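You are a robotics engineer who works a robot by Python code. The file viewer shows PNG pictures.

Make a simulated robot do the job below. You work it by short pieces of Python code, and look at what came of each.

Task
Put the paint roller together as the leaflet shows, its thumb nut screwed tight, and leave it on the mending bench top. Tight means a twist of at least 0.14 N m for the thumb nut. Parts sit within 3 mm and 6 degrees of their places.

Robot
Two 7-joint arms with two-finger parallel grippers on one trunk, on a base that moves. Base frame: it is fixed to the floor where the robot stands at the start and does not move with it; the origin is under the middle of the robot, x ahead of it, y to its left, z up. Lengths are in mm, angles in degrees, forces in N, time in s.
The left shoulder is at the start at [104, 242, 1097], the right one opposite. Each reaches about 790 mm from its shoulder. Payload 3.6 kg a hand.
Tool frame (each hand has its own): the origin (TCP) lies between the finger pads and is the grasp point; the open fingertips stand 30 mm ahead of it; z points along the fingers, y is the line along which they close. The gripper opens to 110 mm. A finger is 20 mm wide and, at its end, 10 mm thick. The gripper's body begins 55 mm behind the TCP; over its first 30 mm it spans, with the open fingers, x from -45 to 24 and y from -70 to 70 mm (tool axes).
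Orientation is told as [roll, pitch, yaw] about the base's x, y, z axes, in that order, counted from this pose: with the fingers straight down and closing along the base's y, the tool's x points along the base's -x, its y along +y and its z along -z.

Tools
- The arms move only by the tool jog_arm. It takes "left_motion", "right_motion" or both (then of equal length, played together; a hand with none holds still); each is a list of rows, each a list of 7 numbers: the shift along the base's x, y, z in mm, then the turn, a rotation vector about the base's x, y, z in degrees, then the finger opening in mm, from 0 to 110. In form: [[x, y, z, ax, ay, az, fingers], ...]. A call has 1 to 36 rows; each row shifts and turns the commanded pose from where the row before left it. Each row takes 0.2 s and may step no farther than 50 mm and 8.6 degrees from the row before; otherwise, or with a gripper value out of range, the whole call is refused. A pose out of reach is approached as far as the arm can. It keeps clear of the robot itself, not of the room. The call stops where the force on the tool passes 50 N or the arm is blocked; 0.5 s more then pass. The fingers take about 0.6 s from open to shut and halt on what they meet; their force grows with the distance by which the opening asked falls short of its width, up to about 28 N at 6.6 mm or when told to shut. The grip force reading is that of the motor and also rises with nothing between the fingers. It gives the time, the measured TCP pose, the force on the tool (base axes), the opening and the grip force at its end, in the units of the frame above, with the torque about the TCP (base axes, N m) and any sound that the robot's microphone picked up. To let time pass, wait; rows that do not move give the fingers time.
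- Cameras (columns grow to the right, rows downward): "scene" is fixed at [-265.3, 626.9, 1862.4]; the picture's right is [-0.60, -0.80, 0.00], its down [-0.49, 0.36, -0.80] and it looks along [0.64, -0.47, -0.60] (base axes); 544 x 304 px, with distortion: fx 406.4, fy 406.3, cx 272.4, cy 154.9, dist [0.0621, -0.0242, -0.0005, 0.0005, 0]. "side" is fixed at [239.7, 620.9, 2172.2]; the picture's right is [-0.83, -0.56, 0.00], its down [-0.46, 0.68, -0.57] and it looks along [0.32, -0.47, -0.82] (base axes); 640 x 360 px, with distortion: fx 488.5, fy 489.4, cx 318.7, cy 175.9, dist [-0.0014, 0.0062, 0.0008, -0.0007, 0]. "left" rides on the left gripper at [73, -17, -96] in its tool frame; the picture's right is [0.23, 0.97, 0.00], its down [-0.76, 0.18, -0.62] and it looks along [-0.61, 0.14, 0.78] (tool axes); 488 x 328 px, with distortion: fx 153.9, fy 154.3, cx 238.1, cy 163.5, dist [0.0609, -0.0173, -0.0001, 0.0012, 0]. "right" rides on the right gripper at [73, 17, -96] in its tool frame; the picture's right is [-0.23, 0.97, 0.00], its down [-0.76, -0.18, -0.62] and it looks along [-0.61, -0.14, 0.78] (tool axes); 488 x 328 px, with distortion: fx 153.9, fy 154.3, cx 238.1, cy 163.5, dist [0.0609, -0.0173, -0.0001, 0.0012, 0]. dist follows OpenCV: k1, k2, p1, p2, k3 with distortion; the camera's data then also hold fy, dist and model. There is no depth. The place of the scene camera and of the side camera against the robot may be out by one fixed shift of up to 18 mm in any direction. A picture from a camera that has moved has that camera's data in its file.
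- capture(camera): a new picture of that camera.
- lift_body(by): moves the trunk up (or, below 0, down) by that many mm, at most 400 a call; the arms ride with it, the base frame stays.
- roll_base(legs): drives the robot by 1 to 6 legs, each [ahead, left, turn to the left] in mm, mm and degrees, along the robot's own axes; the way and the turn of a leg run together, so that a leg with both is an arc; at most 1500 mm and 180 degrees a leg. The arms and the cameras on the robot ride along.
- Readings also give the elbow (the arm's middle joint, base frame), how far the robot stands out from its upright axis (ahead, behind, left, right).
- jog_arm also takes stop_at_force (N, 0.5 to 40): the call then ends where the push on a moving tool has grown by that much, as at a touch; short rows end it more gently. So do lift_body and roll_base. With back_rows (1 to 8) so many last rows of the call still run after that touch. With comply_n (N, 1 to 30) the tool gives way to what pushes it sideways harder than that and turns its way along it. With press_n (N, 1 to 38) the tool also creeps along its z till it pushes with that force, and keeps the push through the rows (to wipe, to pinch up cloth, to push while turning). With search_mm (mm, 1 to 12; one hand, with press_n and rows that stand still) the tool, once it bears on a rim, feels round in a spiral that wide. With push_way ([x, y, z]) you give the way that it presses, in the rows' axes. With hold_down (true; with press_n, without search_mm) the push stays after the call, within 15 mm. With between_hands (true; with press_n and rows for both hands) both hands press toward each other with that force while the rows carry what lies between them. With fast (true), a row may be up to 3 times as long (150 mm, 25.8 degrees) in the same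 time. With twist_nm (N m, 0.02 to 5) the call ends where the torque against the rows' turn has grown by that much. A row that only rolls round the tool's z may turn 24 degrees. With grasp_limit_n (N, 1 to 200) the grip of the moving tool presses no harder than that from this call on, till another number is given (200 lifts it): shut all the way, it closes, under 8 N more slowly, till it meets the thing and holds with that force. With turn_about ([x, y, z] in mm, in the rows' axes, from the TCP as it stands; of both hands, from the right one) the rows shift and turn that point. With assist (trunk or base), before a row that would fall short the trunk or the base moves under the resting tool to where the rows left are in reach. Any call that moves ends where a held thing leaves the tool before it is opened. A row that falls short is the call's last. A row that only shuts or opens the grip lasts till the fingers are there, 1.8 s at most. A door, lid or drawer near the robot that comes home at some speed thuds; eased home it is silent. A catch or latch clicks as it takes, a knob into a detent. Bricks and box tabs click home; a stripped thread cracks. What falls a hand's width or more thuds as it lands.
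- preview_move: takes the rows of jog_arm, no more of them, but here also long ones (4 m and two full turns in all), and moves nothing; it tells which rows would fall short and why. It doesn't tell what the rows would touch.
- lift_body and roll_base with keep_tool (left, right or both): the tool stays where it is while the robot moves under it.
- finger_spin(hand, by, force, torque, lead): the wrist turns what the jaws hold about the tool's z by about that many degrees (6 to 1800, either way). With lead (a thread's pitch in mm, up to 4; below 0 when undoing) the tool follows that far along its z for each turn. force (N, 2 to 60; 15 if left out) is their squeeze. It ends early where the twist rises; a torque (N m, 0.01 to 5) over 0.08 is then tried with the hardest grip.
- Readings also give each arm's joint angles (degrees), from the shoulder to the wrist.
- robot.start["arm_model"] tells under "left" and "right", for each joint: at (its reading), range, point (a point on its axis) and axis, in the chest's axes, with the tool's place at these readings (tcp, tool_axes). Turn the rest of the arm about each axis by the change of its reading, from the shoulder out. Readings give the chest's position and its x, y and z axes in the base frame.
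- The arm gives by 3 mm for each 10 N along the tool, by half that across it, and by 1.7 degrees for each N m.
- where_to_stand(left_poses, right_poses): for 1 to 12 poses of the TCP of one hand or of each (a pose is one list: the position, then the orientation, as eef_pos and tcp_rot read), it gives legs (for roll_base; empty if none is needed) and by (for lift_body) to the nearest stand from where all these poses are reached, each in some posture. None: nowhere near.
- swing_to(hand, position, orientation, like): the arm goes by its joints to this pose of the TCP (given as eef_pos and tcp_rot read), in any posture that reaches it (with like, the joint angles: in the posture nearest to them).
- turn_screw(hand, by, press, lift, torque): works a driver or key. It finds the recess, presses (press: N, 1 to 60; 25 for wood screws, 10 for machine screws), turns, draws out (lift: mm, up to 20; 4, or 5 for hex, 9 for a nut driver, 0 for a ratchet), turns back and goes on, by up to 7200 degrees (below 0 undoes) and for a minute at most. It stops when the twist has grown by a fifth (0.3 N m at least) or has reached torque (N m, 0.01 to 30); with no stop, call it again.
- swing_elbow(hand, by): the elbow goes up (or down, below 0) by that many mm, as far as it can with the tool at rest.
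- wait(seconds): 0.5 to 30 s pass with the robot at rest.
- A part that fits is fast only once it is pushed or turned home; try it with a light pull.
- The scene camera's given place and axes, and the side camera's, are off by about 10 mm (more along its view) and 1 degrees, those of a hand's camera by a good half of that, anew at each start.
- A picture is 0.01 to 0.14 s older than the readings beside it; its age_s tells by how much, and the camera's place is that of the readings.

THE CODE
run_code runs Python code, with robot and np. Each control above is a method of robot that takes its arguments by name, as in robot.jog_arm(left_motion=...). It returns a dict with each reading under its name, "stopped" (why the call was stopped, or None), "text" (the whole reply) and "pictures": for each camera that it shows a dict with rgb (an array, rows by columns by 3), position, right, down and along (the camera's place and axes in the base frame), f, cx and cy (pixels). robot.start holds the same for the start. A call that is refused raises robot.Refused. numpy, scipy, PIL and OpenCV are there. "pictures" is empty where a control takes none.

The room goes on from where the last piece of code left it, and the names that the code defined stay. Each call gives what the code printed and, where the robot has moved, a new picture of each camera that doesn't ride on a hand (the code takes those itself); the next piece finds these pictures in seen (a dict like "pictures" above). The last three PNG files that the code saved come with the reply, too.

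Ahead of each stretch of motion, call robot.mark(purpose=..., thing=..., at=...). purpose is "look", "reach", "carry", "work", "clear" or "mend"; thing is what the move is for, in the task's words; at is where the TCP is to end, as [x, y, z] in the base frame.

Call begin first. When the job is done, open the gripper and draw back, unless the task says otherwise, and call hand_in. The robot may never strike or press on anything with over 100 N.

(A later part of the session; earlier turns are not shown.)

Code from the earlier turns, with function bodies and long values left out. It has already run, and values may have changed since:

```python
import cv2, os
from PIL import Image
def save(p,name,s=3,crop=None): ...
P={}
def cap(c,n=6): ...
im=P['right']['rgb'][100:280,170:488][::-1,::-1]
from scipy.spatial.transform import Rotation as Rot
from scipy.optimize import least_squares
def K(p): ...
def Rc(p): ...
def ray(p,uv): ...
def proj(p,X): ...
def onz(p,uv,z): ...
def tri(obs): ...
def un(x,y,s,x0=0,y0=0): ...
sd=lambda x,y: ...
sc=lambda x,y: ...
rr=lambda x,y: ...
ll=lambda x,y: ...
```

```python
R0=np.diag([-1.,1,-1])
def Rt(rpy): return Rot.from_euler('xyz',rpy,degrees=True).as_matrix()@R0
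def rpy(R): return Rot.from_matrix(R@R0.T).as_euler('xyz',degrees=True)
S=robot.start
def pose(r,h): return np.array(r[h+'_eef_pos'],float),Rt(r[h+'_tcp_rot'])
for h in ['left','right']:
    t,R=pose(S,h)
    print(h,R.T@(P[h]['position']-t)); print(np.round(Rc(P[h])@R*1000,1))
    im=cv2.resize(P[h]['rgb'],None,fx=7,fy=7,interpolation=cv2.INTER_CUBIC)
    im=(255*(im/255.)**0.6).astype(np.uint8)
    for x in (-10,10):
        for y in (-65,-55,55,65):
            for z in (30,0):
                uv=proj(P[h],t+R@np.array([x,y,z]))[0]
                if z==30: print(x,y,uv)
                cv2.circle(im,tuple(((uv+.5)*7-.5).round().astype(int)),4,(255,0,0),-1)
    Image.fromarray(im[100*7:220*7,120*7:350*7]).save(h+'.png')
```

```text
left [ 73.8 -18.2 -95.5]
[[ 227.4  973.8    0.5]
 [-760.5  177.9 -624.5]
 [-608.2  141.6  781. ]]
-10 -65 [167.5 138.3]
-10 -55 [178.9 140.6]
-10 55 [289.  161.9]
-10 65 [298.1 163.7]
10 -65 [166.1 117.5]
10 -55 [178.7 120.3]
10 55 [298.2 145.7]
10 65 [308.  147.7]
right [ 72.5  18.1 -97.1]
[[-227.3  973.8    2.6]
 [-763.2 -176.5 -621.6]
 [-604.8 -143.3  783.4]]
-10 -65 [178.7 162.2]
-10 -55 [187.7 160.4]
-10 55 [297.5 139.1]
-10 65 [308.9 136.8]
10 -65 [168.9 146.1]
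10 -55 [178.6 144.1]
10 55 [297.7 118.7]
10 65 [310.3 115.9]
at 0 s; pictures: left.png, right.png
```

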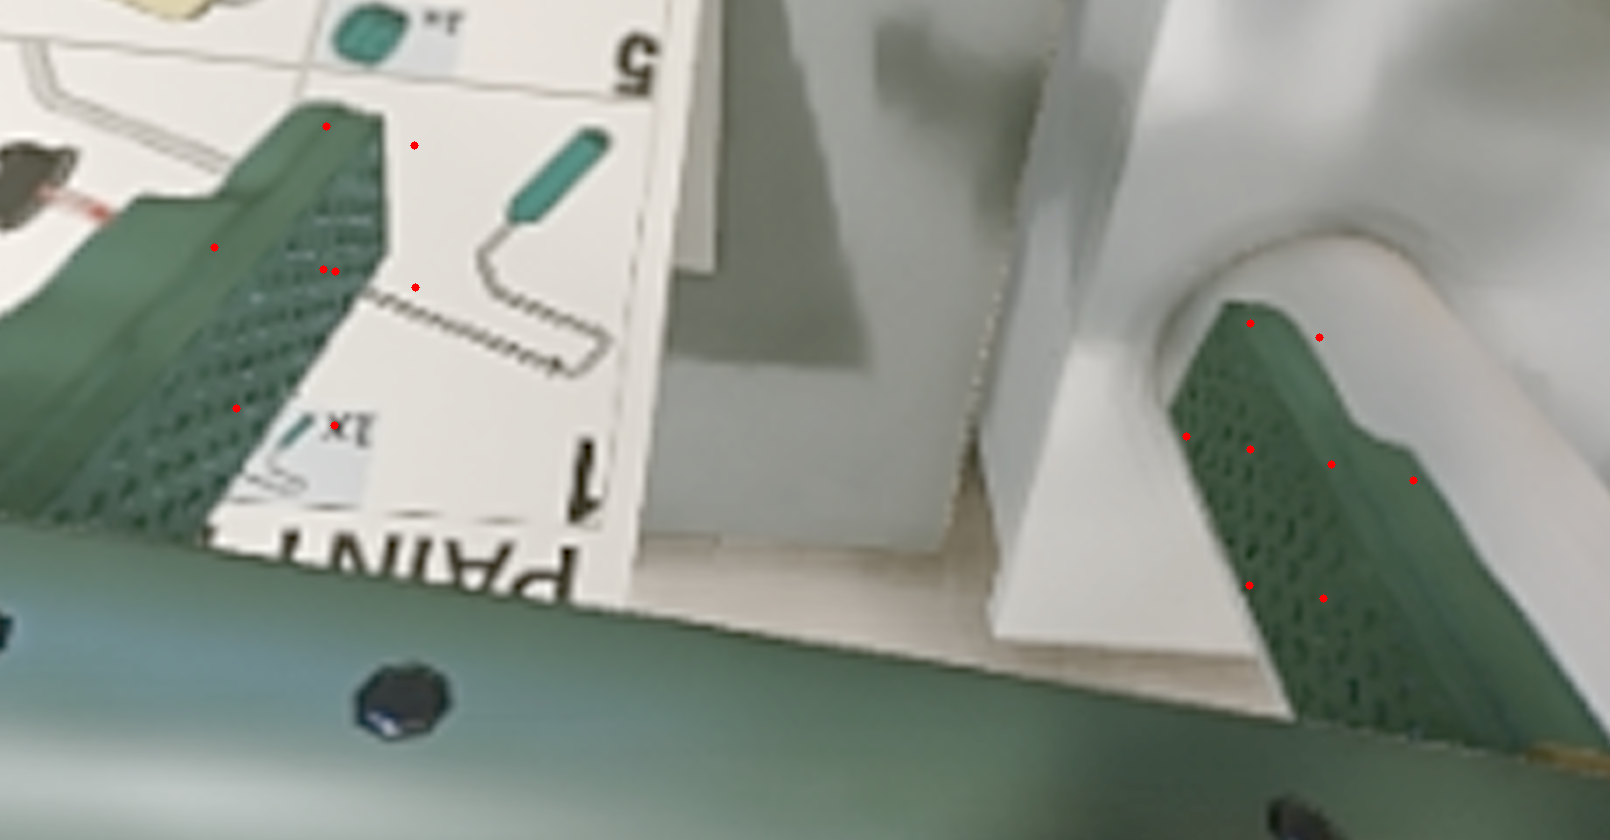

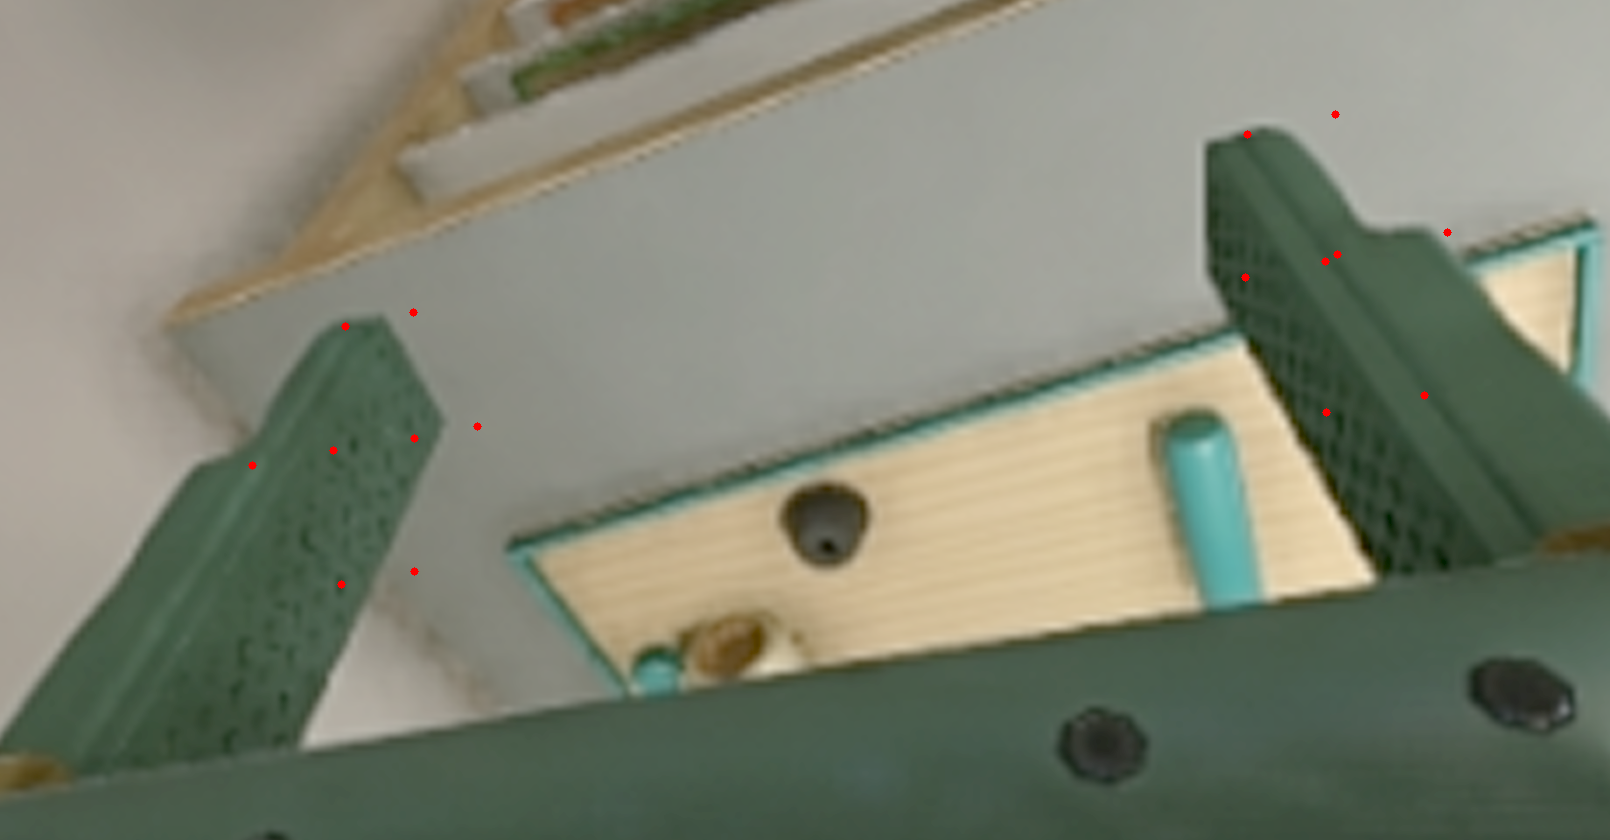

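```python
for c in P: P[c]['cam']=c
for h in ['left','right']: P[h]['tool']=pose(S,h)
CAMS=['scene','side','left','right']
CAL={c:np.zeros(6) for c in CAMS}
def cor(p,d=None):
    d=CAL[p['cam']] if d is None else d
    R=Rc(p); q=dict(p); q['position']=np.array(p['position'])+R.T@d[:3]
    R2=Rot.from_rotvec(np.radians(d[3:])).as_matrix()@R
    q['right'],q['down'],q['along']=R2; return q
OBS=[]  # (pic,uv,name or xyz,sigma)
def add(name,*obs,s=0.6):
    for p,uv in obs: OBS.append((p,np.array(uv,float),name,s))
def W(ps,x): return ps[0]+ps[1]@np.array(x,float)
l7=lambda x,y:(P['left'],un(x,y,7,120,100)); r7=lambda x,y:(P['right'],un(x,y,7,120,100))
tl,tr=pose(S,'left'),pose(S,'right')
for X,o in [((10,-55,30),(384,116)),((-10,-55,30),(386,260)),((10,55,30),(1226,302)),((-10,55,30),(1169,410))]: add(W(tl,X),l7(*o),s=.7)
for X,o in [((10,-55,30),(385,316)),((-10,-55,30),(444,420)),((10,55,30),(1205,146)),((-10,55,30),(1206,275))]: add(W(tr,X),r7(*o),s=.7)
add(W(tr,(0,62,30)),(P['side'],un(414,781,8,440,35)),s=.8)
add(W(tr,(0,-57,30)),(P['scene'],un(522,638,8,370,50)),s=.8)
add(W(tl,(0,60,30)),sc(265,518),s=1.2)
add(W(tl,(0,60,30)),(P['side'],un(468,1322,7,190,135)),s=1.5)
s7=lambda x,y:(P['side'],un(x,y,7,190,135))
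add('trayNL',sd(887,1166),sc(1020,570),r7(1592,226))
add('trayNR',sd(1266,353),r7(510,549))
add('trayFR',sd(578,128),sc(1062,70))
add('capN',sd(1082,527),r7(828,546),s=.4)
add('leafTR',sd(292,722),sc(668,145),rr(200,88))
add('leafBR',s7(1152,538),sc(843,578),rr(560,680),ll(1255,932))
add('leafA',s7(997,820),sc(659,704),rr(205,760),ll(806,872))
add('leafB',s7(862,628),sc(583,510),rr(35,530),ll(945,593))
add('leafC',s7(1012,350),sc(757,396),rr(398,455))
add('leafD',s7(802,724),sc(505,550),ll(785,572))
add('leafnut',s7(897,748),sc(585,605),rr(58,647),ll(826,712))
add('leafarrow',s7(782,521),sc(533,399),ll(1058,408))
add('benchR',(P['side'],un(317,540,8,440,35)),(P['scene'],un(507,812,8,370,50)),r7(168,322),s=1)
add('bend1',sd(548,685),sc(915,298),s=1); add('bend2',sd(448,715),sc(862,302),s=1)
add('hend',sd(935,825),sc(1122,410),r7(1197,440),s=1.2)
add('hstart',sd(665,732),sc(980,332),s=1)
add('capF',sd(495,362),sc(968,160),s=1)
add('sleeveN',sd(1043,380),r7(728,648),s=1)
add('nut',sd(1040,305),r7(657,672),s=1.5)
PTS={}
def BA(verbose=True):
    names=sorted({o[2] for o in OBS if isinstance(o[2],str)})
    for n in names:
        if n not in PTS: PTS[n]=tri([(cor(o[0]),o[1]) for o in OBS if isinstance(o[2],str) and o[2]==n])[0]
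    x0=np.concatenate([CAL[c] for c in CAMS]+[PTS[n] for n in names])
    sig={'scene':[12,12,15,.8,.8,.8],'side':[12,12,15,.8,.8,.8],'left':[3,3,4,.5,.5,.5],'right':[3,3,4,.5,.5,.5]}
    def f(x):
        cal={c:x[6*i:6*i+6] for i,c in enumerate(CAMS)}; pts={n:x[24+3*i:27+3*i] for i,n in enumerate(names)}
        cache={};r=[]
        for p,uv,n,s in OBS:
            if id(p) not in cache: cache[id(p)]=cor(p,cal[p['cam']])
            r.append((proj(cache[id(p)],pts[n] if isinstance(n,str) else n)[0]-uv)/s)
        for c in CAMS: r.append(cal[c]/sig[c])
        return np.concatenate(r)
    sol=least_squares(f,x0,loss='soft_l1',f_scale=1.5)
    x=sol.x
    for i,c in enumerate(CAMS): CAL[c]=x[6*i:6*i+6]
    for i,n in enumerate(names): PTS[n]=x[24+3*i:27+3*i]
    if verbose:
        for c in CAMS: print(c,np.round(CAL[c],2).tolist())
        for n in names: print(n,PTS[n])
        r=f(x)
        print('rms',np.sqrt(np.mean(r**2)))
        for i,o in enumerate(OBS):
            if np.linalg.norm(r[2*i:2*i+2])>2: print('  out',o[0]['cam'],o[2],r[2*i:2*i+2]*o[3])
BA()
```

```text
scene [-2.82, 4.04, -14.96, 0.18, -0.2, -0.42]
side [-8.35, 3.43, 6.94, 0.24, 0.03, 0.19]
left [3.14, 3.36, 0.85, -0.05, -0.03, -0.06]
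right [4.01, -0.88, -1.64, 0.34, -0.23, 0.13]
benchR [ 455.3 -790.7  782. ]
bend1 [ 770.3 -306.   827.9]
bend2 [ 802.7 -279.6  814.4]
capF [ 901.  -469.4  810.5]
capN [ 621.4 -523.4  820.8]
hend [ 597.9 -344.9  815.1]
hstart [ 715.9 -317.4  823.5]
leafA [577.2  59.5 802.6]
leafB [643.7  66.5 914.8]
leafBR [596.5 -99.3 797.4]
leafC [663.7 -81.2 917.6]
leafD [635.5 119.1 920.8]
leafTR [ 746.4  -78.1 1059.9]
leafarrow [675.3  73.1 981.2]
leafnut [612.8  83.2 869.3]
nut [ 705.  -641.3  811.6]
sleeveN [ 677.9 -590.1  824.7]
trayFR [ 948.1 -615.3  817.6]
trayNL [ 531.4 -190.6  803.6]
trayNR [ 606.8 -688.7  798.8]
rms 2.8596319436872246
  out scene [ 548.3  415.8 1109.4] [-39.6  15.4]
  out side [ 548.3  415.8 1109.4] [ 0.5 -3.1]
at 0 s; pictures: none, as the robot has not moved
```

```python
for i,o in enumerate(OBS):
    if o[0] is P['scene'] and not isinstance(o[2],str) and o[2][1]>400: OBS[i]=(o[0],o[1],W(tl,(0,-57,30)),1.2)
BA()
def ortho(p,z,x0,x1,y0,y1,s=2,grid=50):
    # picture: up=+x, left=+y
    xs=x1-(np.arange(int((x1-x0)*s))+.5)/s; ys=y1-(np.arange(int((y1-y0)*s))+.5)/s
    X,Y=np.meshgrid(xs,ys,indexing='ij'); uv=proj(p,np.c_[X.ravel(),Y.ravel(),np.full(X.size,z)]).reshape(*X.shape,2).astype(np.float32)
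    im=cv2.remap(p['rgb'],uv[...,0],uv[...,1],cv2.INTER_CUBIC)
    for x in range(int(np.ceil(x0/grid)*grid),int(x1),grid):
        for y in range(int(np.ceil(y0/grid)*grid),int(y1),grid):
            cv2.drawMarker(im,(int((y1-y)*s),int((x1-x)*s)),(255,0,0),cv2.MARKER_CROSS,7)
        cv2.putText(im,str(x),(2,int((x1-x)*s)),0,.45,(255,255,0))
    for y in range(int(np.ceil(y0/grid)*grid),int(y1),grid): cv2.putText(im,str(y),(int((y1-y)*s)-15,12),0,.45,(255,255,0))
    return im
Image.fromarray(ortho(cor(P['side']),815,400,1050,-800,-50)).save('a.png')
Image.fromarray(ortho(cor(P['scene']),815,400,1050,-800,-50)).save('b.png')
```

```text
scene [-3.23, -4.94, -8.26, 0.45, -0.28, -0.64]
side [-6.55, 1.23, 9.91, 0.26, 0.07, 0.06]
left [4.14, 3.04, 0.59, 0.1, 0.32, 0.05]
right [3.85, -1.02, -1.69, 0.4, -0.27, -0.01]
benchR [ 455.7 -791.9  779.7]
bend1 [ 771.  -308.8  826.4]
bend2 [ 803.6 -282.6  812.8]
capF [ 902.9 -474.4  806.2]
capN [ 620.9 -523.2  822.1]
hend [ 597.6 -345.1  816.3]
hstart [ 716.5 -319.8  822.2]
leafA [577.6  58.2 805.1]
leafB [643.8  65.1 916.9]
leafBR [ 596.4 -100.5  800.2]
leafC [663.5 -82.3 919.6]
leafD [636.  117.6 922.4]
leafTR [ 745.7  -79.6 1061.5]
leafarrow [675.9  71.  982.4]
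leafnut [613.1  81.9 871.6]
nut [ 704.2 -641.   812.8]
sleeveN [ 677.2 -589.9  825.9]
trayFR [ 950.7 -621.9  811.4]
trayNL [ 531.6 -191.   805.3]
trayNR [ 606.1 -688.1  799.8]
rms 0.4738634011070974
at 0 s; pictures: a.png, b.png
```

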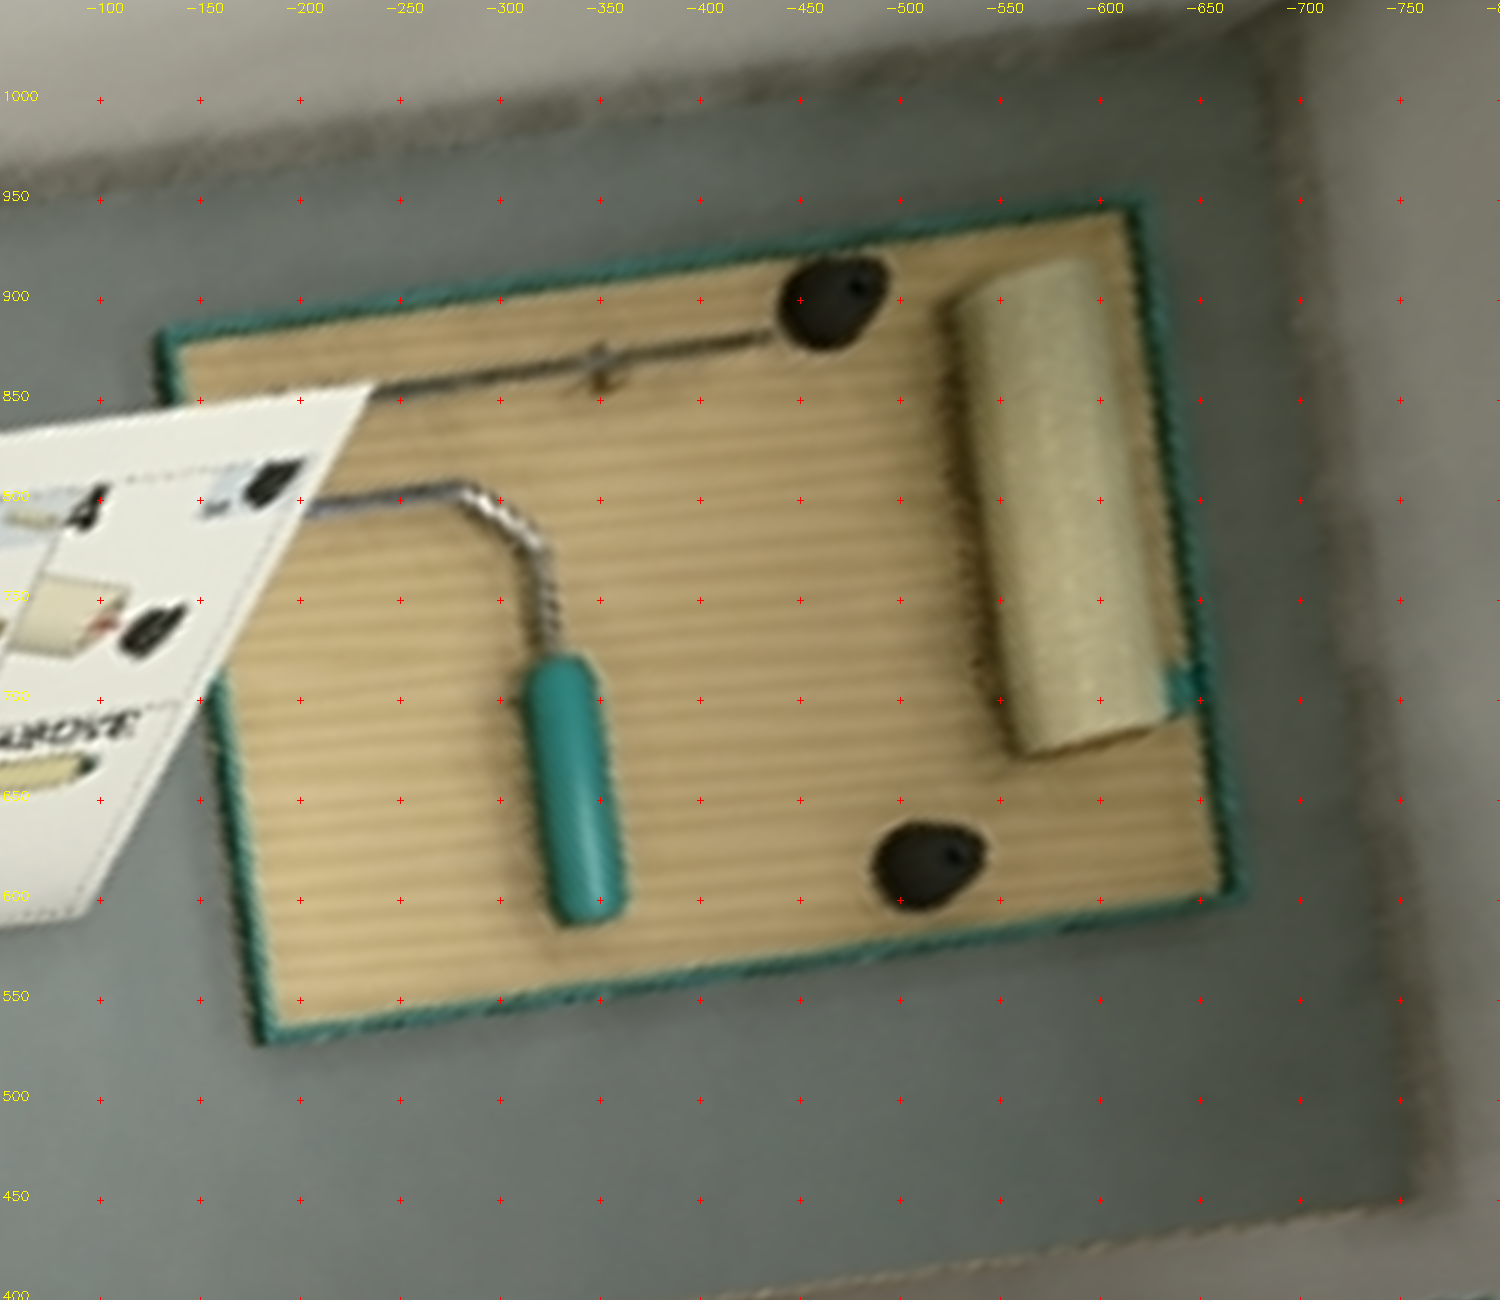

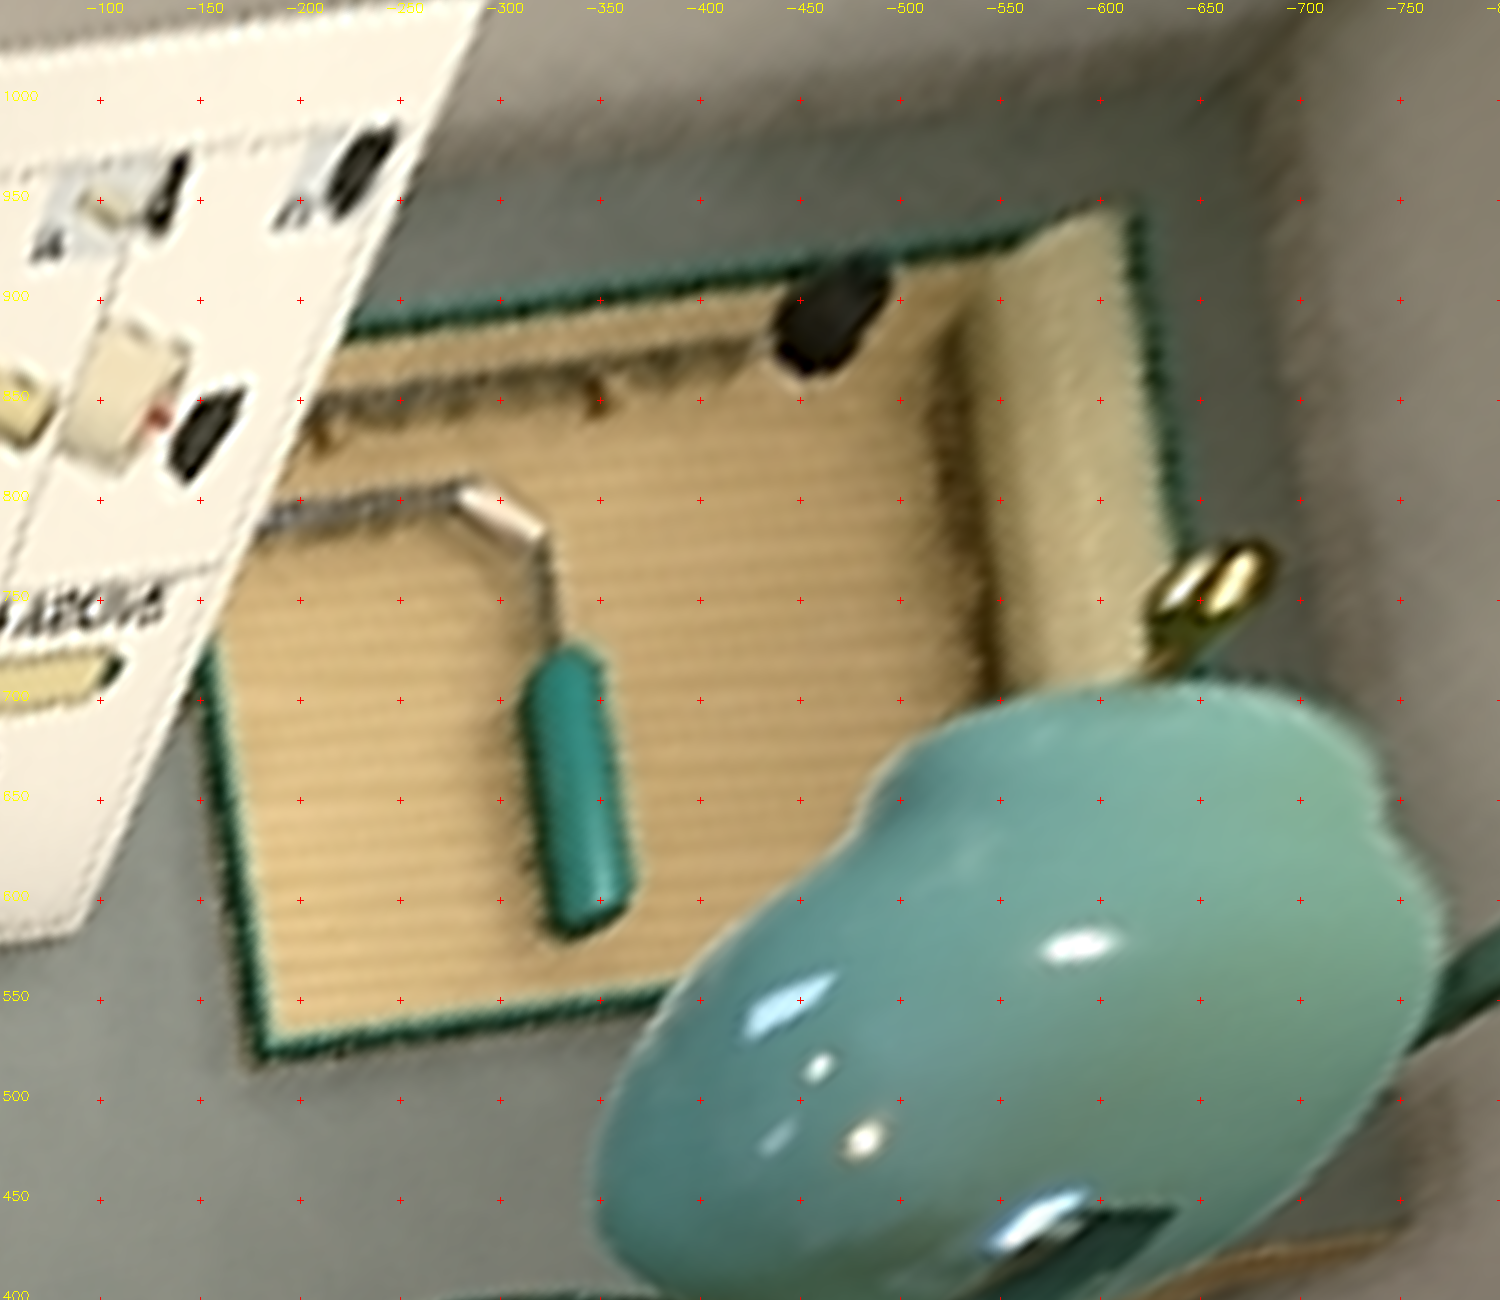

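```python
AM=S['arm_model']
def chest(r): return np.array(r['chest position'],float),np.array(r['chest axes'],float).T
def fk(h,q,ch):
    m=AM[h];R=np.eye(3);t=np.zeros(3);pts=[]
    for i in range(7):
        a=np.array(m['axis'][i]);a=a/np.linalg.norm(a);p=np.array(m['point'][i])
        pts.append(R@p+t)
        Ri=Rot.from_rotvec(a*np.radians(q[i]-m['at'][i])).as_matrix()
        t=t+R@(p-Ri@p);R=R@Ri
    tcp=R@np.array(m['tcp'])+t;Rr=R@np.array(m['tool_axes']).T
    return ch[0]+ch[1]@tcp,ch[1]@Rr,np.array([ch[0]+ch[1]@p for p in pts])
for h in ['left','right']:
    o=fk(h,S[h+'_joint angles'],chest(S));print(o[0],rpy(o[1]));print(o[2])
r=robot.preview_move(right_motion=[[100,50,-100,0,-40,0,60]])
print(r)
TH=np.radians(8.3);RB=Rot.from_euler('z',TH).as_matrix()
def B(u,v,z): return RB@np.array([u,v,z],float)
def iB(X): return RB.T@np.array(X,float)
def Rb(yaw,tilt,roll=0):
    # tool pointing towards bench-yaw, tilted from straight down; roll about tool z (0: camera below/behind)
    return RB@Rot.from_euler('z',yaw,degrees=True).as_matrix()@Rot.from_euler('y',-tilt,degrees=True).as_matrix()@R0@Rot.from_euler('z',roll,degrees=True).as_matrix()
def PL(t,R): return [float(x) for x in t]+[float(x) for x in rpy(R)]
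L=[PL(B(645,-424,832),Rb(0,40))]
Rr=[PL(B(805,-587,822),Rb(0,60,180)),PL(B(704,-684,830),Rb(0,25)),PL(B(520,-594,822),Rb(0,70,180)),PL(B(604,-736,832),Rb(0,0))]
print(robot.where_to_stand(left_poses=L,right_poses=Rr))
for uv in [(20,65),(150,30),(270,0)]: print('shelf',onz(cor(P['scene']),uv,1500))
print('shelf corner',tri([(cor(P['scene']),(18,57)),(cor(P['side']),(93,277))]))
```

```text
[ 548.1  355.6 1140.2] [-0.  0.  0.]
[[ 103.5  173.7 1097.2]
 [ 103.5  241.7 1097.2]
 [ 154.9  310.7 1134. ]
 [ 295.9  452.6 1226.4]
 [ 383.2  439.2 1265.8]
 [ 548.2  355.6 1330.1]
 [ 548.2  355.6 1275.2]]
[ 332.4 -461.9 1105.9] [-0.1  0.   0.1]
[[ 103.5 -173.6 1097.2]
 [ 103.5 -241.7 1097.2]
 [  77.1 -306.5 1159.2]
 [  43.4 -464.5 1309.2]
 [ 138.7 -477.9 1318.3]
 [ 332.6 -461.5 1295.9]
 [ 332.5 -461.6 1240.9]]
{'stopped': None, 'text': 'every row is in reach', 'every row is in reach': '', 'pictures': {}}
{'stopped': None, 'text': 'legs: [[150.0, -375.0, 0.0], [0.0, 0.0, 15.0]]\nby: 0.0', 'legs': [[150.0, -375.0, 0.0], [0.0, 0.0, 15.0]], 'by': 0.0, 'pictures': {}}
shelf [ 675.8  570.3 1500. ]
shelf [ 702.5  276.8 1500. ]
shelf [ 710.7  -98.1 1500. ]
shelf corner (array([ 657.1,  571.4, 1523.8]), [2.2, 2.2])
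at 0 s; pictures: scene, side
```

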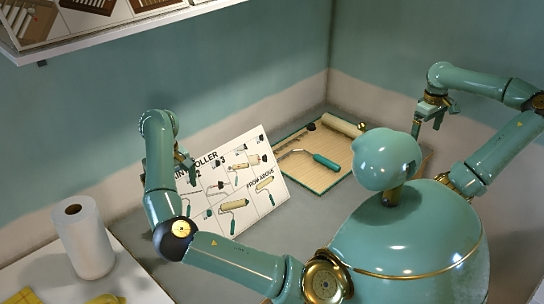

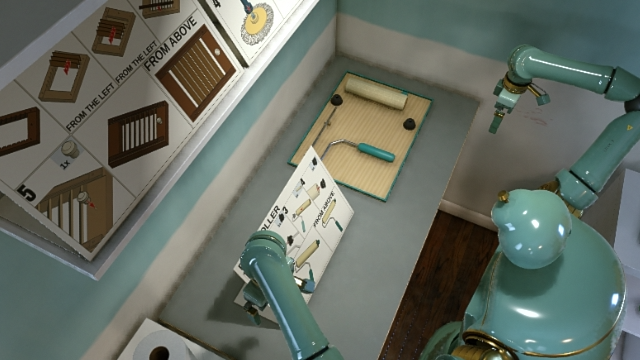

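```python
im=(255*(P['side']['rgb']/255.)**0.6).astype(np.uint8)
q=cor(P['side'])
im=cv2.resize(im,None,fx=5,fy=5,interpolation=cv2.INTER_CUBIC)
for z,col in [(100,(255,0,0)),(300,(0,255,0))]:
    for a in range(0,360,5):
        uv=proj(q,[270*np.cos(np.radians(a)),270*np.sin(np.radians(a)),z])[0]
        cv2.circle(im,tuple(((uv+.5)*5).astype(int)),2,col,-1)
Image.fromarray(im[150*5:,350*5:]).save('a.png')
im=(255*(P['right']['rgb']/255.)**0.6).astype(np.uint8)
save(im,'b.png',4,(120,0,488,170))
def fkfast(h,q):
    m=AM[h];R=np.eye(3);t=np.zeros(3);pts=[];axs=[]
    for i in range(7):
        a=AX[h][i];p=PT[h][i]
        pts.append(R@p+t);axs.append(R@a)
        th=np.radians(q[i]-m['at'][i]);Kx=KX[h][i]
        Ri=np.eye(3)+np.sin(th)*Kx+(1-np.cos(th))*Kx@Kx
        t=t+R@(p-Ri@p);R=R@Ri
    return R@np.array(m['tcp'])+t,R@np.array(m['tool_axes']).T,np.array(pts),np.array(axs)
AX={h:[np.array(a)/np.linalg.norm(a) for a in AM[h]['axis']] for h in AM};PT={h:np.array(AM[h]['point']) for h in AM}
KX={h:[np.array([[0,-a[2],a[1]],[a[2],0,-a[0]],[-a[1],a[0],0]]) for a in AX[h]] for h in AM}
RNG=np.array(AM['left']['range'])
def ik(h,t,R,q0,ch,it=40,null=0.):
    t=ch[1].T@(t-ch[0]);R=ch[1].T@R;q=np.array(q0,float)
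    mid=RNG.mean(1);half=(RNG[:,1]-RNG[:,0])/2
    for k in range(it):
        p,Rr,pts,axs=fkfast(h,q)
        e=np.r_[(t-p)/300,Rot.from_matrix(R@Rr.T).as_rotvec()]
        if np.linalg.norm(e)<5e-4 and (null==0 or k>3): break
        J=np.vstack([np.cross(axs,p-pts).T/300,axs.T])
        free=np.ones(7,bool)
        for _ in range(3):
            Jf=J*free;Ji=Jf.T@np.linalg.inv(Jf@Jf.T+1e-3*np.eye(6));dq=Ji@e
            if null and k<4: dq+=(np.eye(7)-Ji@Jf)@(-null*((q-mid)/half)**5*free)
            dq=np.degrees(dq);m=np.abs(dq).max()
            if m>20:dq*=20/m
            bad=((q+dq<RNG[:,0])|(q+dq>RNG[:,1]))&free
            if not bad.any():break
            free&=~bad
        q=np.clip(q+dq,RNG[:,0],RNG[:,1])
    p,Rr,pts,axs=fkfast(h,q);e=np.r_[(t-p)/300,Rot.from_matrix(R@Rr.T).as_rotvec()]
    return q,np.linalg.norm(e)*300,ch[0]+pts@ch[1].T
def chest_at(u,v,hd,dz=0):
    Rz=RB@Rot.from_euler('z',hd,degrees=True).as_matrix();c=chest(S)
    return B(u,v,dz)+Rz@c[0],Rz@c[1]
def sols(h,t,R,ch,n=30):
    rs=np.random.RandomState(0);out=[]
    for i in range(n):
        q,e,pts=ik(h,t,R,rs.uniform(RNG[:,0],RNG[:,1]),ch)
        if e<1: out.append((q,iB(pts[3])))
    return out
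ch=chest_at(30,-260,0)
for nm,h,t,R in [('handle','left',B(645,-424,832),Rb(0,40)),('capF','right',B(805,-587,822),Rb(0,60,180)),('capFdown','right',B(805,-587,822),Rb(0,48,0)),('sleeve','right',B(704,-684,830),Rb(0,25)),('capN','right',B(520,-594,822),Rb(0,70,180)),('nut','right',B(604,-736,832),Rb(0,0))]:
    print(nm)
    for q,e in sorted(sols(h,t,R,ch,14),key=lambda s:(s[0][5]>0,s[1][2])): print('  ',q.round(0),e.round(0))
```

```text
handle
   [ 83. -23. -83.  46.  53. -89. 101.] [ 393. -167. 1002.]
   [ 85. -23. -87.  46.  57. -87. 102.] [ 396. -166. 1010.]
   [ 85. -23. -88.  46.  58. -87. 102.] [ 396. -166. 1011.]
   [  90.  -23.  -97.   46. -162.   83. -123.] [ 401. -167. 1030.]
   [  90.  -23.  -97.   46. -162.   83. -123.] [ 401. -167. 1030.]
   [  90.  -23.  -97.   46. -161.   83. -123.] [ 401. -167. 1031.]
capF
   [  54.   15.   -8.   62.   30.  -48. -168.] [ 353. -577.  886.]
   [  56.   20.  -18.   62.   32.  -46. -159.] [ 352. -602.  896.]
   [  63.   31.  -45.   62.   35.  -40. -139.] [ 358. -647.  934.]
   [ 74. -19.  70.  62.   4. -52. 130.] [ 403. -426.  957.]
   [  98.   36. -119.   62.   23.  -24.  -77.] [ 399. -663. 1057.]
   [108.  -8. 145.  62. -17. -36.  66.] [ 446. -473. 1098.]
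   [ 70. -17.  61.  62. 159.  53. -71.] [ 396. -434.  939.]
   [  68.   35.  -57.   62. -163.   37.   31.] [ 363. -660.  954.]
   [  70.   36.  -62.   62. -163.   36.   34.] [ 365. -664.  961.]
   [  70.   36.  -62.   62. -163.   36.   35.] [ 365. -664.  962.]
capFdown
   [ 61.   9.   2.  56.  29. -66.  10.] [ 379. -552.  909.]
   [ 65.  -5.  32.  56.  10. -66.  -9.] [ 393. -488.  922.]
   [ 68.  -9.  41.  56.   4. -65. -15.] [ 399. -472.  933.]
   [ 92.  35. -98.  56.  67. -35.  52.] [ 398. -659. 1038.]
   [110.  -7. 144.  56. -56. -28. -82.] [ 446. -480. 1107.]
   [ 63.  -2.  24.  56. 159.  67. 139.] [ 389. -502.  916.]
   [  71.   31.  -51.   56. -155.   52. -171.] [ 380. -641.  963.]
   [  77.   34.  -65.   56. -147.   47. -163.] [ 384. -653.  985.]
   [  94.   35. -103.   56. -129.   33. -143.] [ 400. -658. 1045.]
   [ 109.   27. -143.   56. -112.   15. -118.] [ 421. -625. 1103.]
   [109.  -8. 142.  56. 110.  29.  85.] [ 446. -477. 1105.]
sleeve
   [  59.   30.  -10.   67.   64. -103.   29.] [ 346. -653.  925.]
   [  75.   -7.   59.   67.   -3. -102.  -16.] [ 416. -486.  963.]
   [ 87. -12.  79.  67. -25. -90. -30.] [ 433. -467. 1011.]
   [ 79.  50. -65.  67.  89. -76.  37.] [ 337. -725. 1016.]
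   [116.  -3. 135.  67. -82. -51. -54.] [ 443. -509. 1145.]
   [ 65.   2.  35.  67. 131. 110. 111.] [ 391. -532.  921.]
   [117.  -2. 137.  67.  69.  49. 100.] [ 442. -513. 1149.]
capN
   [  -5.   15.   12.  129.   31.  -49. -166.] [  64. -588.  804.]
   [  -7.   27.    6.  129.   21.  -46. -148.] [  63. -644.  827.]
   [  -7.   27.    6.  129.   20.  -45. -148.] [  63. -645.  828.]
   [ -3.  60. -17. 129.  -7. -50. -91.] [ 115. -769.  934.]
   [  94.   75. -129.  129.  -13.  -71.  -42.] [ 231. -797. 1061.]
   [ 106.  -21.  144.  129.   45. -123.   84.] [ 431. -404. 1086.]
   [ 107.  -20.  146.  129.   44. -123.   82.] [ 434. -412. 1092.]
   [ -7.  44.  -4. 129. 161.  45.  37.] [  79. -716.  875.]
   [ -7.  47.  -6. 129. 158.  46.  43.] [  86. -729.  887.]
nut
   [  61.   45.  -24.   68.   99. -134.   49.] [ 322. -713.  963.]
   [  77.   -2.   60.   68.   -7. -130.   -8.] [ 420. -518.  972.]
   [  83.   -4.   70.   68.  -22. -121.  -17.] [ 430. -506.  996.]
   [  69.   52.  -44.   68.  105. -121.   46.] [ 316. -736.  997.]
   [  83.   -4.   71.   68.  -23. -120.  -17.] [ 430. -506.  997.]
   [  94.   -6.   89.   68.  -48. -104.  -29.] [ 442. -497. 1045.]
   [  96.   -6.   93.   68.  -54. -101.  -31.] [ 444. -497. 1057.]
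   [114.  -0. 124.  68. -93. -76. -37.] [ 444. -524. 1137.]
   [ 116.   54. -128.   68.  -94.   80.  164.] [ 333. -742. 1124.]
   [124.   9. 145.  68.  22.  61. 116.] [ 428. -568. 1180.]
at 0 s; pictures: a.png, b.png
```

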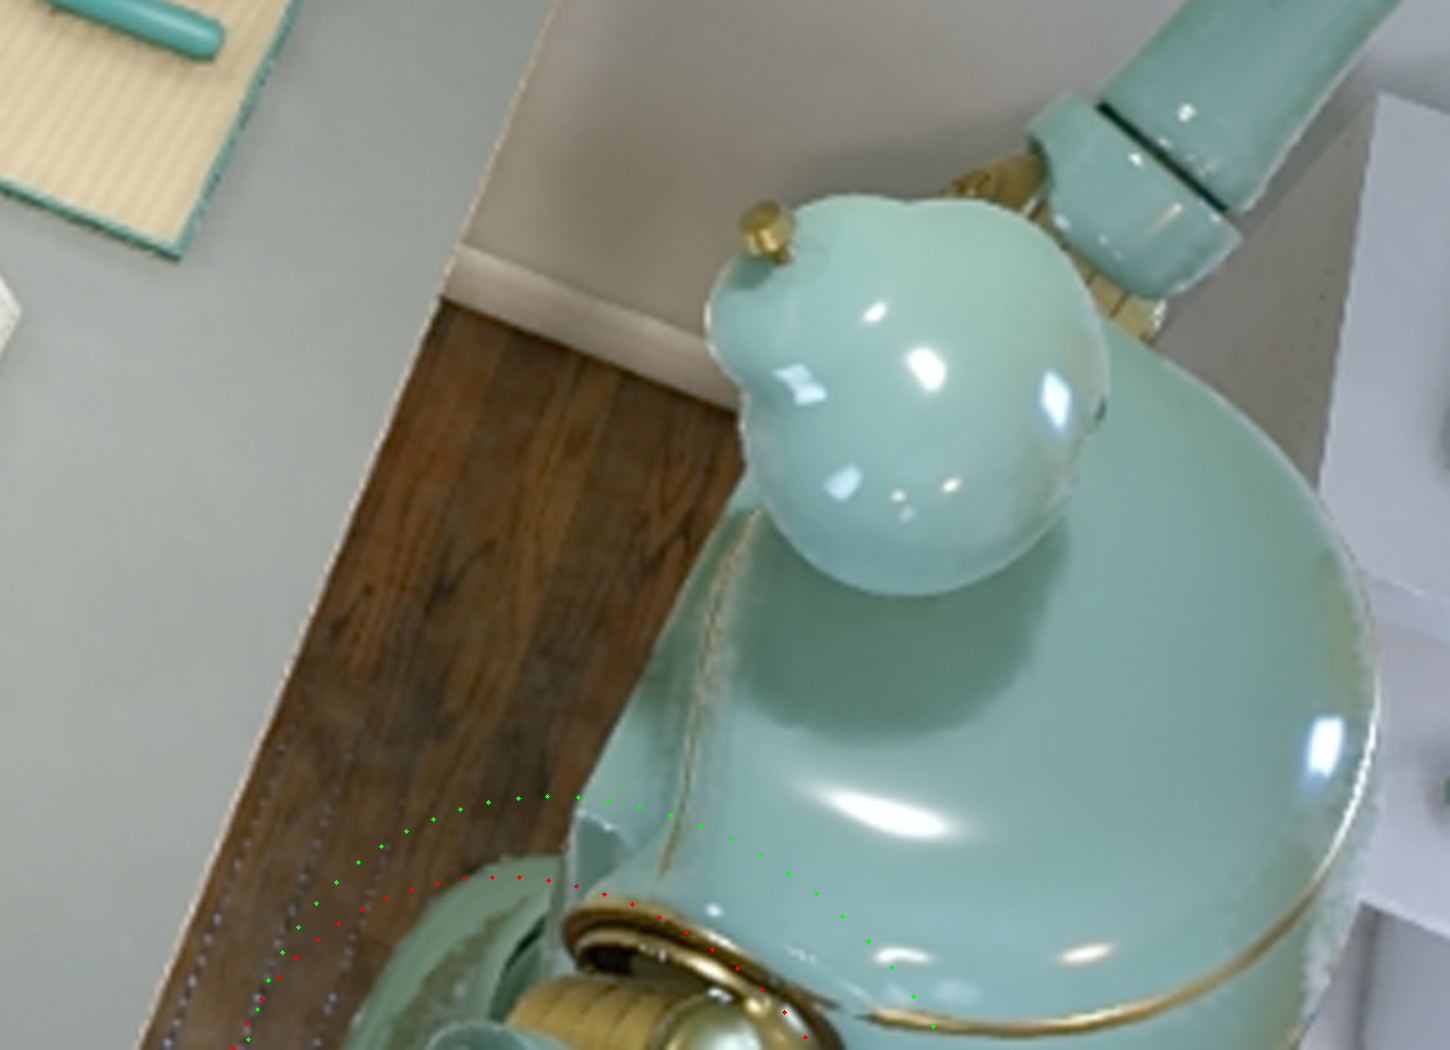

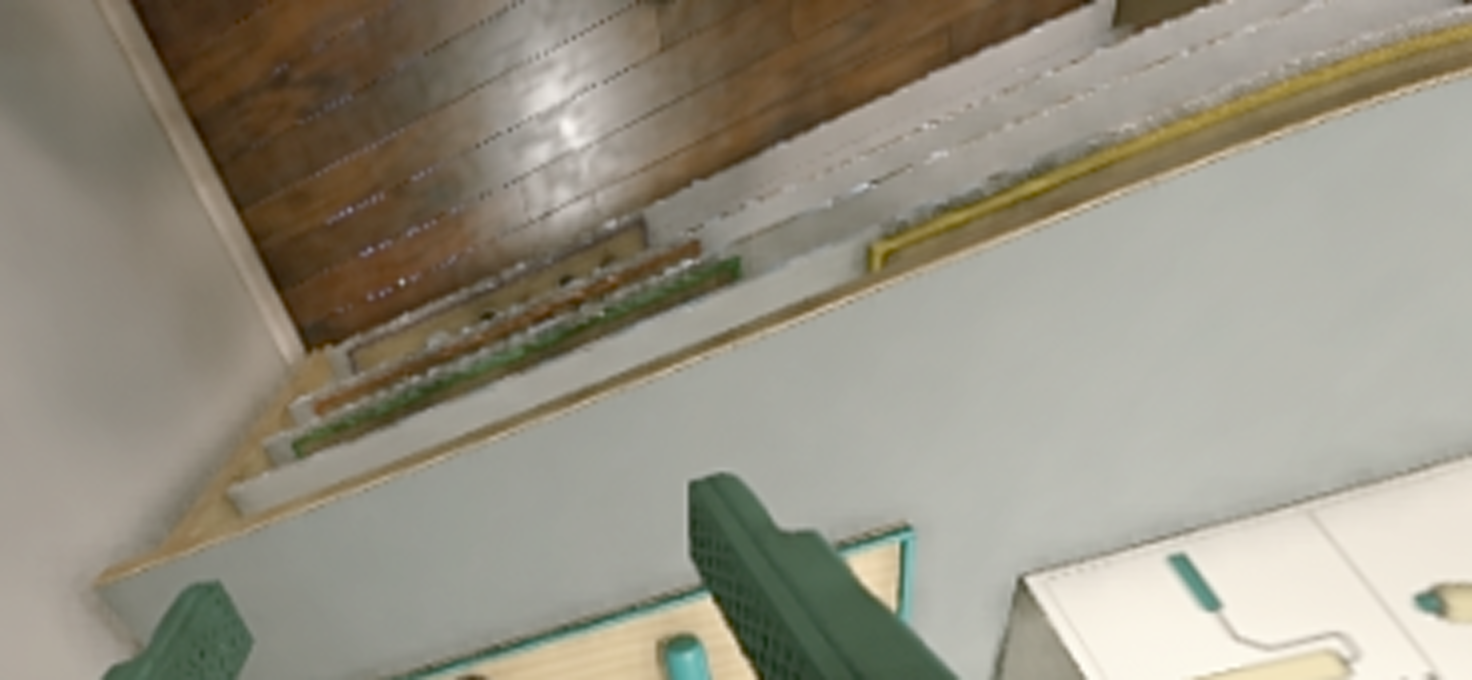

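```python
from scipy.spatial.transform import Slerp
def interp(a,b,dmm=30,ddeg=8):
    rv=Rot.from_matrix(b[1]@a[1].T).as_rotvec()
    n=int(max(1,np.ceil(np.linalg.norm(b[0]-a[0])/dmm),np.ceil(np.degrees(np.linalg.norm(rv))/ddeg)))
    return [(a[0]+(b[0]-a[0])*k/n,Rot.from_rotvec(rv*k/n).as_matrix()@a[1]) for k in range(1,n+1)]
def simpath(h,q,keys,ch,null=.15):
    cur=fk(h,q,ch)[:2]
    for nm,t,R in keys:
        em=0;vmin=1e9
        for tt,RR in interp(cur,(t,R)):
            q,e,pts=ik(h,tt,RR,q,ch,null=null);em=max(em,e);vmin=min(vmin,iB(pts[3])[1])
        cur=(t,R);print('  %-10s'%nm,q.round(0),'err %.0f'%em,'elbow',iB(pts[3]).round(0),'vmin %.0f'%vmin)
    return q
def G(t,R,g): return t-R[:,2]*g
ch=chest_at(65,-265,-13)
uF,vF=600,-440
Lk=[('pre',B(570,-410,930),Rb(0,40)),('grasp',B(645,-424,832),Rb(0,40)),('lift',B(600,-400,920),Rb(0,40)),('up',B(uF-124,vF+124,1000),Rb(-95,90,90)),('stand',B(uF-124,vF+124,955),Rb(-95,90,90))]
print('axle dir',Rb(-95,90,90)@Rb(0,40).T@B(0,-1,0))
Lk[3]=('up',B(uF-124,vF+124,1000),Rb(-95,90,-90));Lk[4]=('stand',B(uF-124,vF+124,955),Rb(-95,90,-90))
print('axle dir',Rb(-95,90,-90)@Rb(0,40).T@B(0,-1,0))
Rv=RB@Rot.from_euler('z',-45,degrees=True).as_matrix()@Rot.from_euler('x',-90,degrees=True).as_matrix()@RB.T@Rb(0,40)
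Lk[3]=('up',B(uF-124,vF+124,1000),Rv);Lk[4]=('stand',B(uF-124,vF+124,955),Rv)
for q0 in ([85,-10,-70,70,50,-87,80],[90,-10,-97,70,-150,83,-123],[60,-10,-30,70,0,-87,50]):
    q=ik('left',*Lk[0][1:],q0,ch,null=.15)[0];print('left');simpath('left',q,Lk,ch)
Rk=[('wait',B(480,-640,1000),Rb(0,58,180)),('capF',B(805,-582,828),Rb(-20,58,180)),('lift',B(720,-540,1000),Rb(0,58,180)),('tip',B(uF-10,vF-10,1130),Rb(45,58,180)),('down',B(uF-10,vF-10,860),Rb(45,58,180)),
('back',B(540,-560,930),Rb(25,45,180)),('sleeve',B(704,-684,835),Rb(0,15,180)),('lift',B(640,-640,1000),Rb(10,45,180)),('over',B(uF-10,vF-10,1230),Rb(45,105,180)),('down',B(uF-10,vF-10,950),Rb(45,105,180)),
('back',B(500,-560,930),Rb(25,85,180)),('capN',B(520,-594,826),Rb(0,70,180)),('lift',B(520,-594,950),Rb(10,80,130)),('mid',B(540,-540,1050),Rb(25,95,60)),('over',B(uF-10,vF-10,1120),Rb(45,110,0)),
('back',B(560,-560,1100),Rb(25,70,0)),('nut',B(604,-736,832),Rb(-60,0,0)),('nuttop',B(uF,vF,1120),Rb(0,0,0))]
for q0 in ([56,20,-18,90,32,-46,-159],[68,35,-57,90,-150,37,31]):
    q=ik('right',*Rk[0][1:],q0,ch,null=.15)[0];print('right');simpath('right',q,Rk,ch)
```

```text
axle dir [-0.  0. -1.]
axle dir [-0. -0.  1.]
left
  pre        [  92.    3.  -83.  102.   94. -141.  154.] err 0 elbow [ 517. -132. 1036.] vmin -132
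  grasp      [  84.    2.  -87.   81.   66. -110.  127.] err 0 elbow [ 504. -136.  993.] vmin -136
  lift       [  93.    7.  -85.   99.   88. -130.  145.] err 0 elbow [ 523. -115. 1044.] vmin -129
  up         [ 44.  49. -42. 132. 116. -32.  54.] err 0 elbow [396. 133. 917.] vmin -88
  stand      [ 34.  45. -39. 128. 119. -37.  45.] err 0 elbow [368. 125. 886.] vmin 125
left
  pre        [ 120.    0. -110.  102. -146.  102.  -94.] err 0 elbow [ 509. -146. 1177.] vmin -146
  grasp      [ 111.   -5. -123.   81. -142.   80.  -89.] err 0 elbow [ 508. -174. 1123.] vmin -174
  lift       [ 126.   -1. -119.   99. -136.   87.  -87.] err 0 elbow [ 499. -147. 1205.] vmin -168
  up         [ 108.   57. -117.  132. -114.  -22.  -70.] err 0 elbow [ 464.  144. 1099.] vmin -114
  stand      [  99.   55. -116.  128. -117.  -25.  -72.] err 0 elbow [ 467.  138. 1069.] vmin 138
left
  pre        [  48.  -20.  -42.  102.   40. -156.  110.] err 0 elbow [ 368. -217.  875.] vmin -217
  grasp      [  59.   -7.  -54.   81.   37. -120.  105.] err 0 elbow [ 432. -162.  894.] vmin -203
  lift       [  52.  -15.  -42.   99.   42. -150.  107.] err 0 elbow [ 394. -195.  879.] vmin -195
  up         [ 25.  16. -11. 132. 110. -79.  75.] err 0 elbow [322.   4. 806.] vmin -191
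  stand      [ 19.  16. -12. 128. 112. -77.  64.] err 0 elbow [292.  12. 799.] vmin 9
right
  wait       [  32.   48.   -2.  143.   76. -102. -118.] err 9 elbow [ 151. -772.  910.] vmin -772
  capF       [  72.    8.  -56.   50.   18.  -58. -107.] err 0 elbow [ 375. -605.  949.] vmin -765
  lift       [  81.   28.  -57.   95.   54.  -81. -113.] err 0 elbow [ 346. -708. 1001.] vmin -708
  tip        [  94.   38.  -51.  111.  104.  -78. -146.] err 0 elbow [ 324. -752. 1072.] vmin -754
  down       [  63.   43.  -65.  110.   71.  -43. -166.] err 0 elbow [ 260. -756.  948.] vmin -756
  back       [  80.   62.  -69.  127.   78.  -65. -133.] err 0 elbow [ 209. -816. 1038.] vmin -816
  sleeve     [  89.   25.  -72.   48.   97.  -89. -146.] err 0 elbow [ 366. -694. 1031.] vmin -810
  lift       [  87.   52.  -61.  102.   87.  -78. -133.] err 0 elbow [ 263. -794. 1051.] vmin -794
  over       [  88.   45.  -54.  117.   53.  -18. -137.] err 0 elbow [ 292. -776. 1051.] vmin -801
  down       [  42.   37.  -46.  107.  -15.   14. -124.] err 0 elbow [ 211. -724.  878.] vmin -778
  back       [  23.   67.  -36.  134.  -13.  -18. -100.] err 0 elbow [  94. -808.  967.] vmin -808
  capN       [ 26.  55. -46. 128.  -2. -54. -96.] err 0 elbow [ 117. -775.  910.] vmin -804
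  lift       [  55.   73.  -64.  138.   -3.  -46. -133.] err 0 elbow [ 130. -827. 1018.] vmin -827
  mid        [ 113.   69. -116.  136.  -31.  -40. -166.] err 0 elbow [ 182. -829. 1108.] vmin -831
  over       [ 133.   40. -136.  118.  -54.  -62. -172.] err 0 elbow [ 293. -756. 1204.] vmin -824
  back       [ 144.   65. -122.  128. -132.   28. -132.] err 38 elbow [ 174. -818. 1184.] vmin -818
  nut        [ 104.   39. -108.   63. -108.   89. -137.] err 0 elbow [ 324. -754. 1092.] vmin -822
  nuttop     [ 136.   15. -102.   69.  -98.  114. -169.] err 57 elbow [ 356. -634. 1260.] vmin -754
right
  wait       [  45.   70.  -22.  138. -153.   79.   21.] err 32 elbow [ 129. -824. 1009.] vmin -828
  capF       [ 100.    7. -126.   50. -154.   45.   87.] err 56 elbow [ 411. -610. 1062.] vmin -832
  lift       [ 120.   32. -112.   95. -150.   53.   64.] err 0 elbow [ 344. -723. 1165.] vmin -723
  tip        [124.  46. -90. 111. -94.  48.  -1.] err 0 elbow [ 283. -773. 1180.] vmin -773
  down       [  83.   46.  -90.  110. -132.   28.   11.] err 0 elbow [ 282. -773. 1013.] vmin -783
  back       [  91.   63.  -82.  127. -135.   59.   17.] err 0 elbow [ 211. -819. 1065.] vmin -819
  sleeve     [  98.   26.  -96.   48. -112.   77.  -12.] err 0 elbow [ 370. -699. 1066.] vmin -814
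  lift       [ 109.   55.  -90.  102. -125.   62.   14.] err 0 elbow [ 254. -802. 1115.] vmin -802
  over       [  86.   44.  -52.  117. -133.   19.   30.] err 0 elbow [ 294. -773. 1044.] vmin -812
  down       [  63.   46.  -75.  107. -113.  -25.    4.] err 0 elbow [ 244. -766.  949.] vmin -769
  back       [ 52.  75. -68. 134. -38. -26. -65.] err 0 elbow [ 119. -827. 1018.] vmin -827
  capN       [ 49.  62. -74. 128.  -6. -61. -75.] err 0 elbow [ 156. -804.  964.] vmin -824
  lift       [  70.   74.  -81.  138.   -6.  -47. -125.] err 0 elbow [ 139. -831. 1040.] vmin -831
  mid        [ 110.   69. -111.  136.  -30.  -39. -168.] err 0 elbow [ 180. -829. 1101.] vmin -831
  over       [ 133.   40. -136.  118.  -54.  -62. -172.] err 0 elbow [ 293. -756. 1204.] vmin -825
  back       [ 144.   65. -122.  128. -132.   28. -132.] err 38 elbow [ 174. -818. 1184.] vmin -818
  nut        [ 104.   39. -108.   63. -108.   89. -137.] err 0 elbow [ 324. -754. 1092.] vmin -822
  nuttop     [ 136.   15. -102.   69.  -98.  114. -169.] err 57 elbow [ 356. -634. 1260.] vmin -754
at 0 s; pictures: none, as the robot has not moved
```

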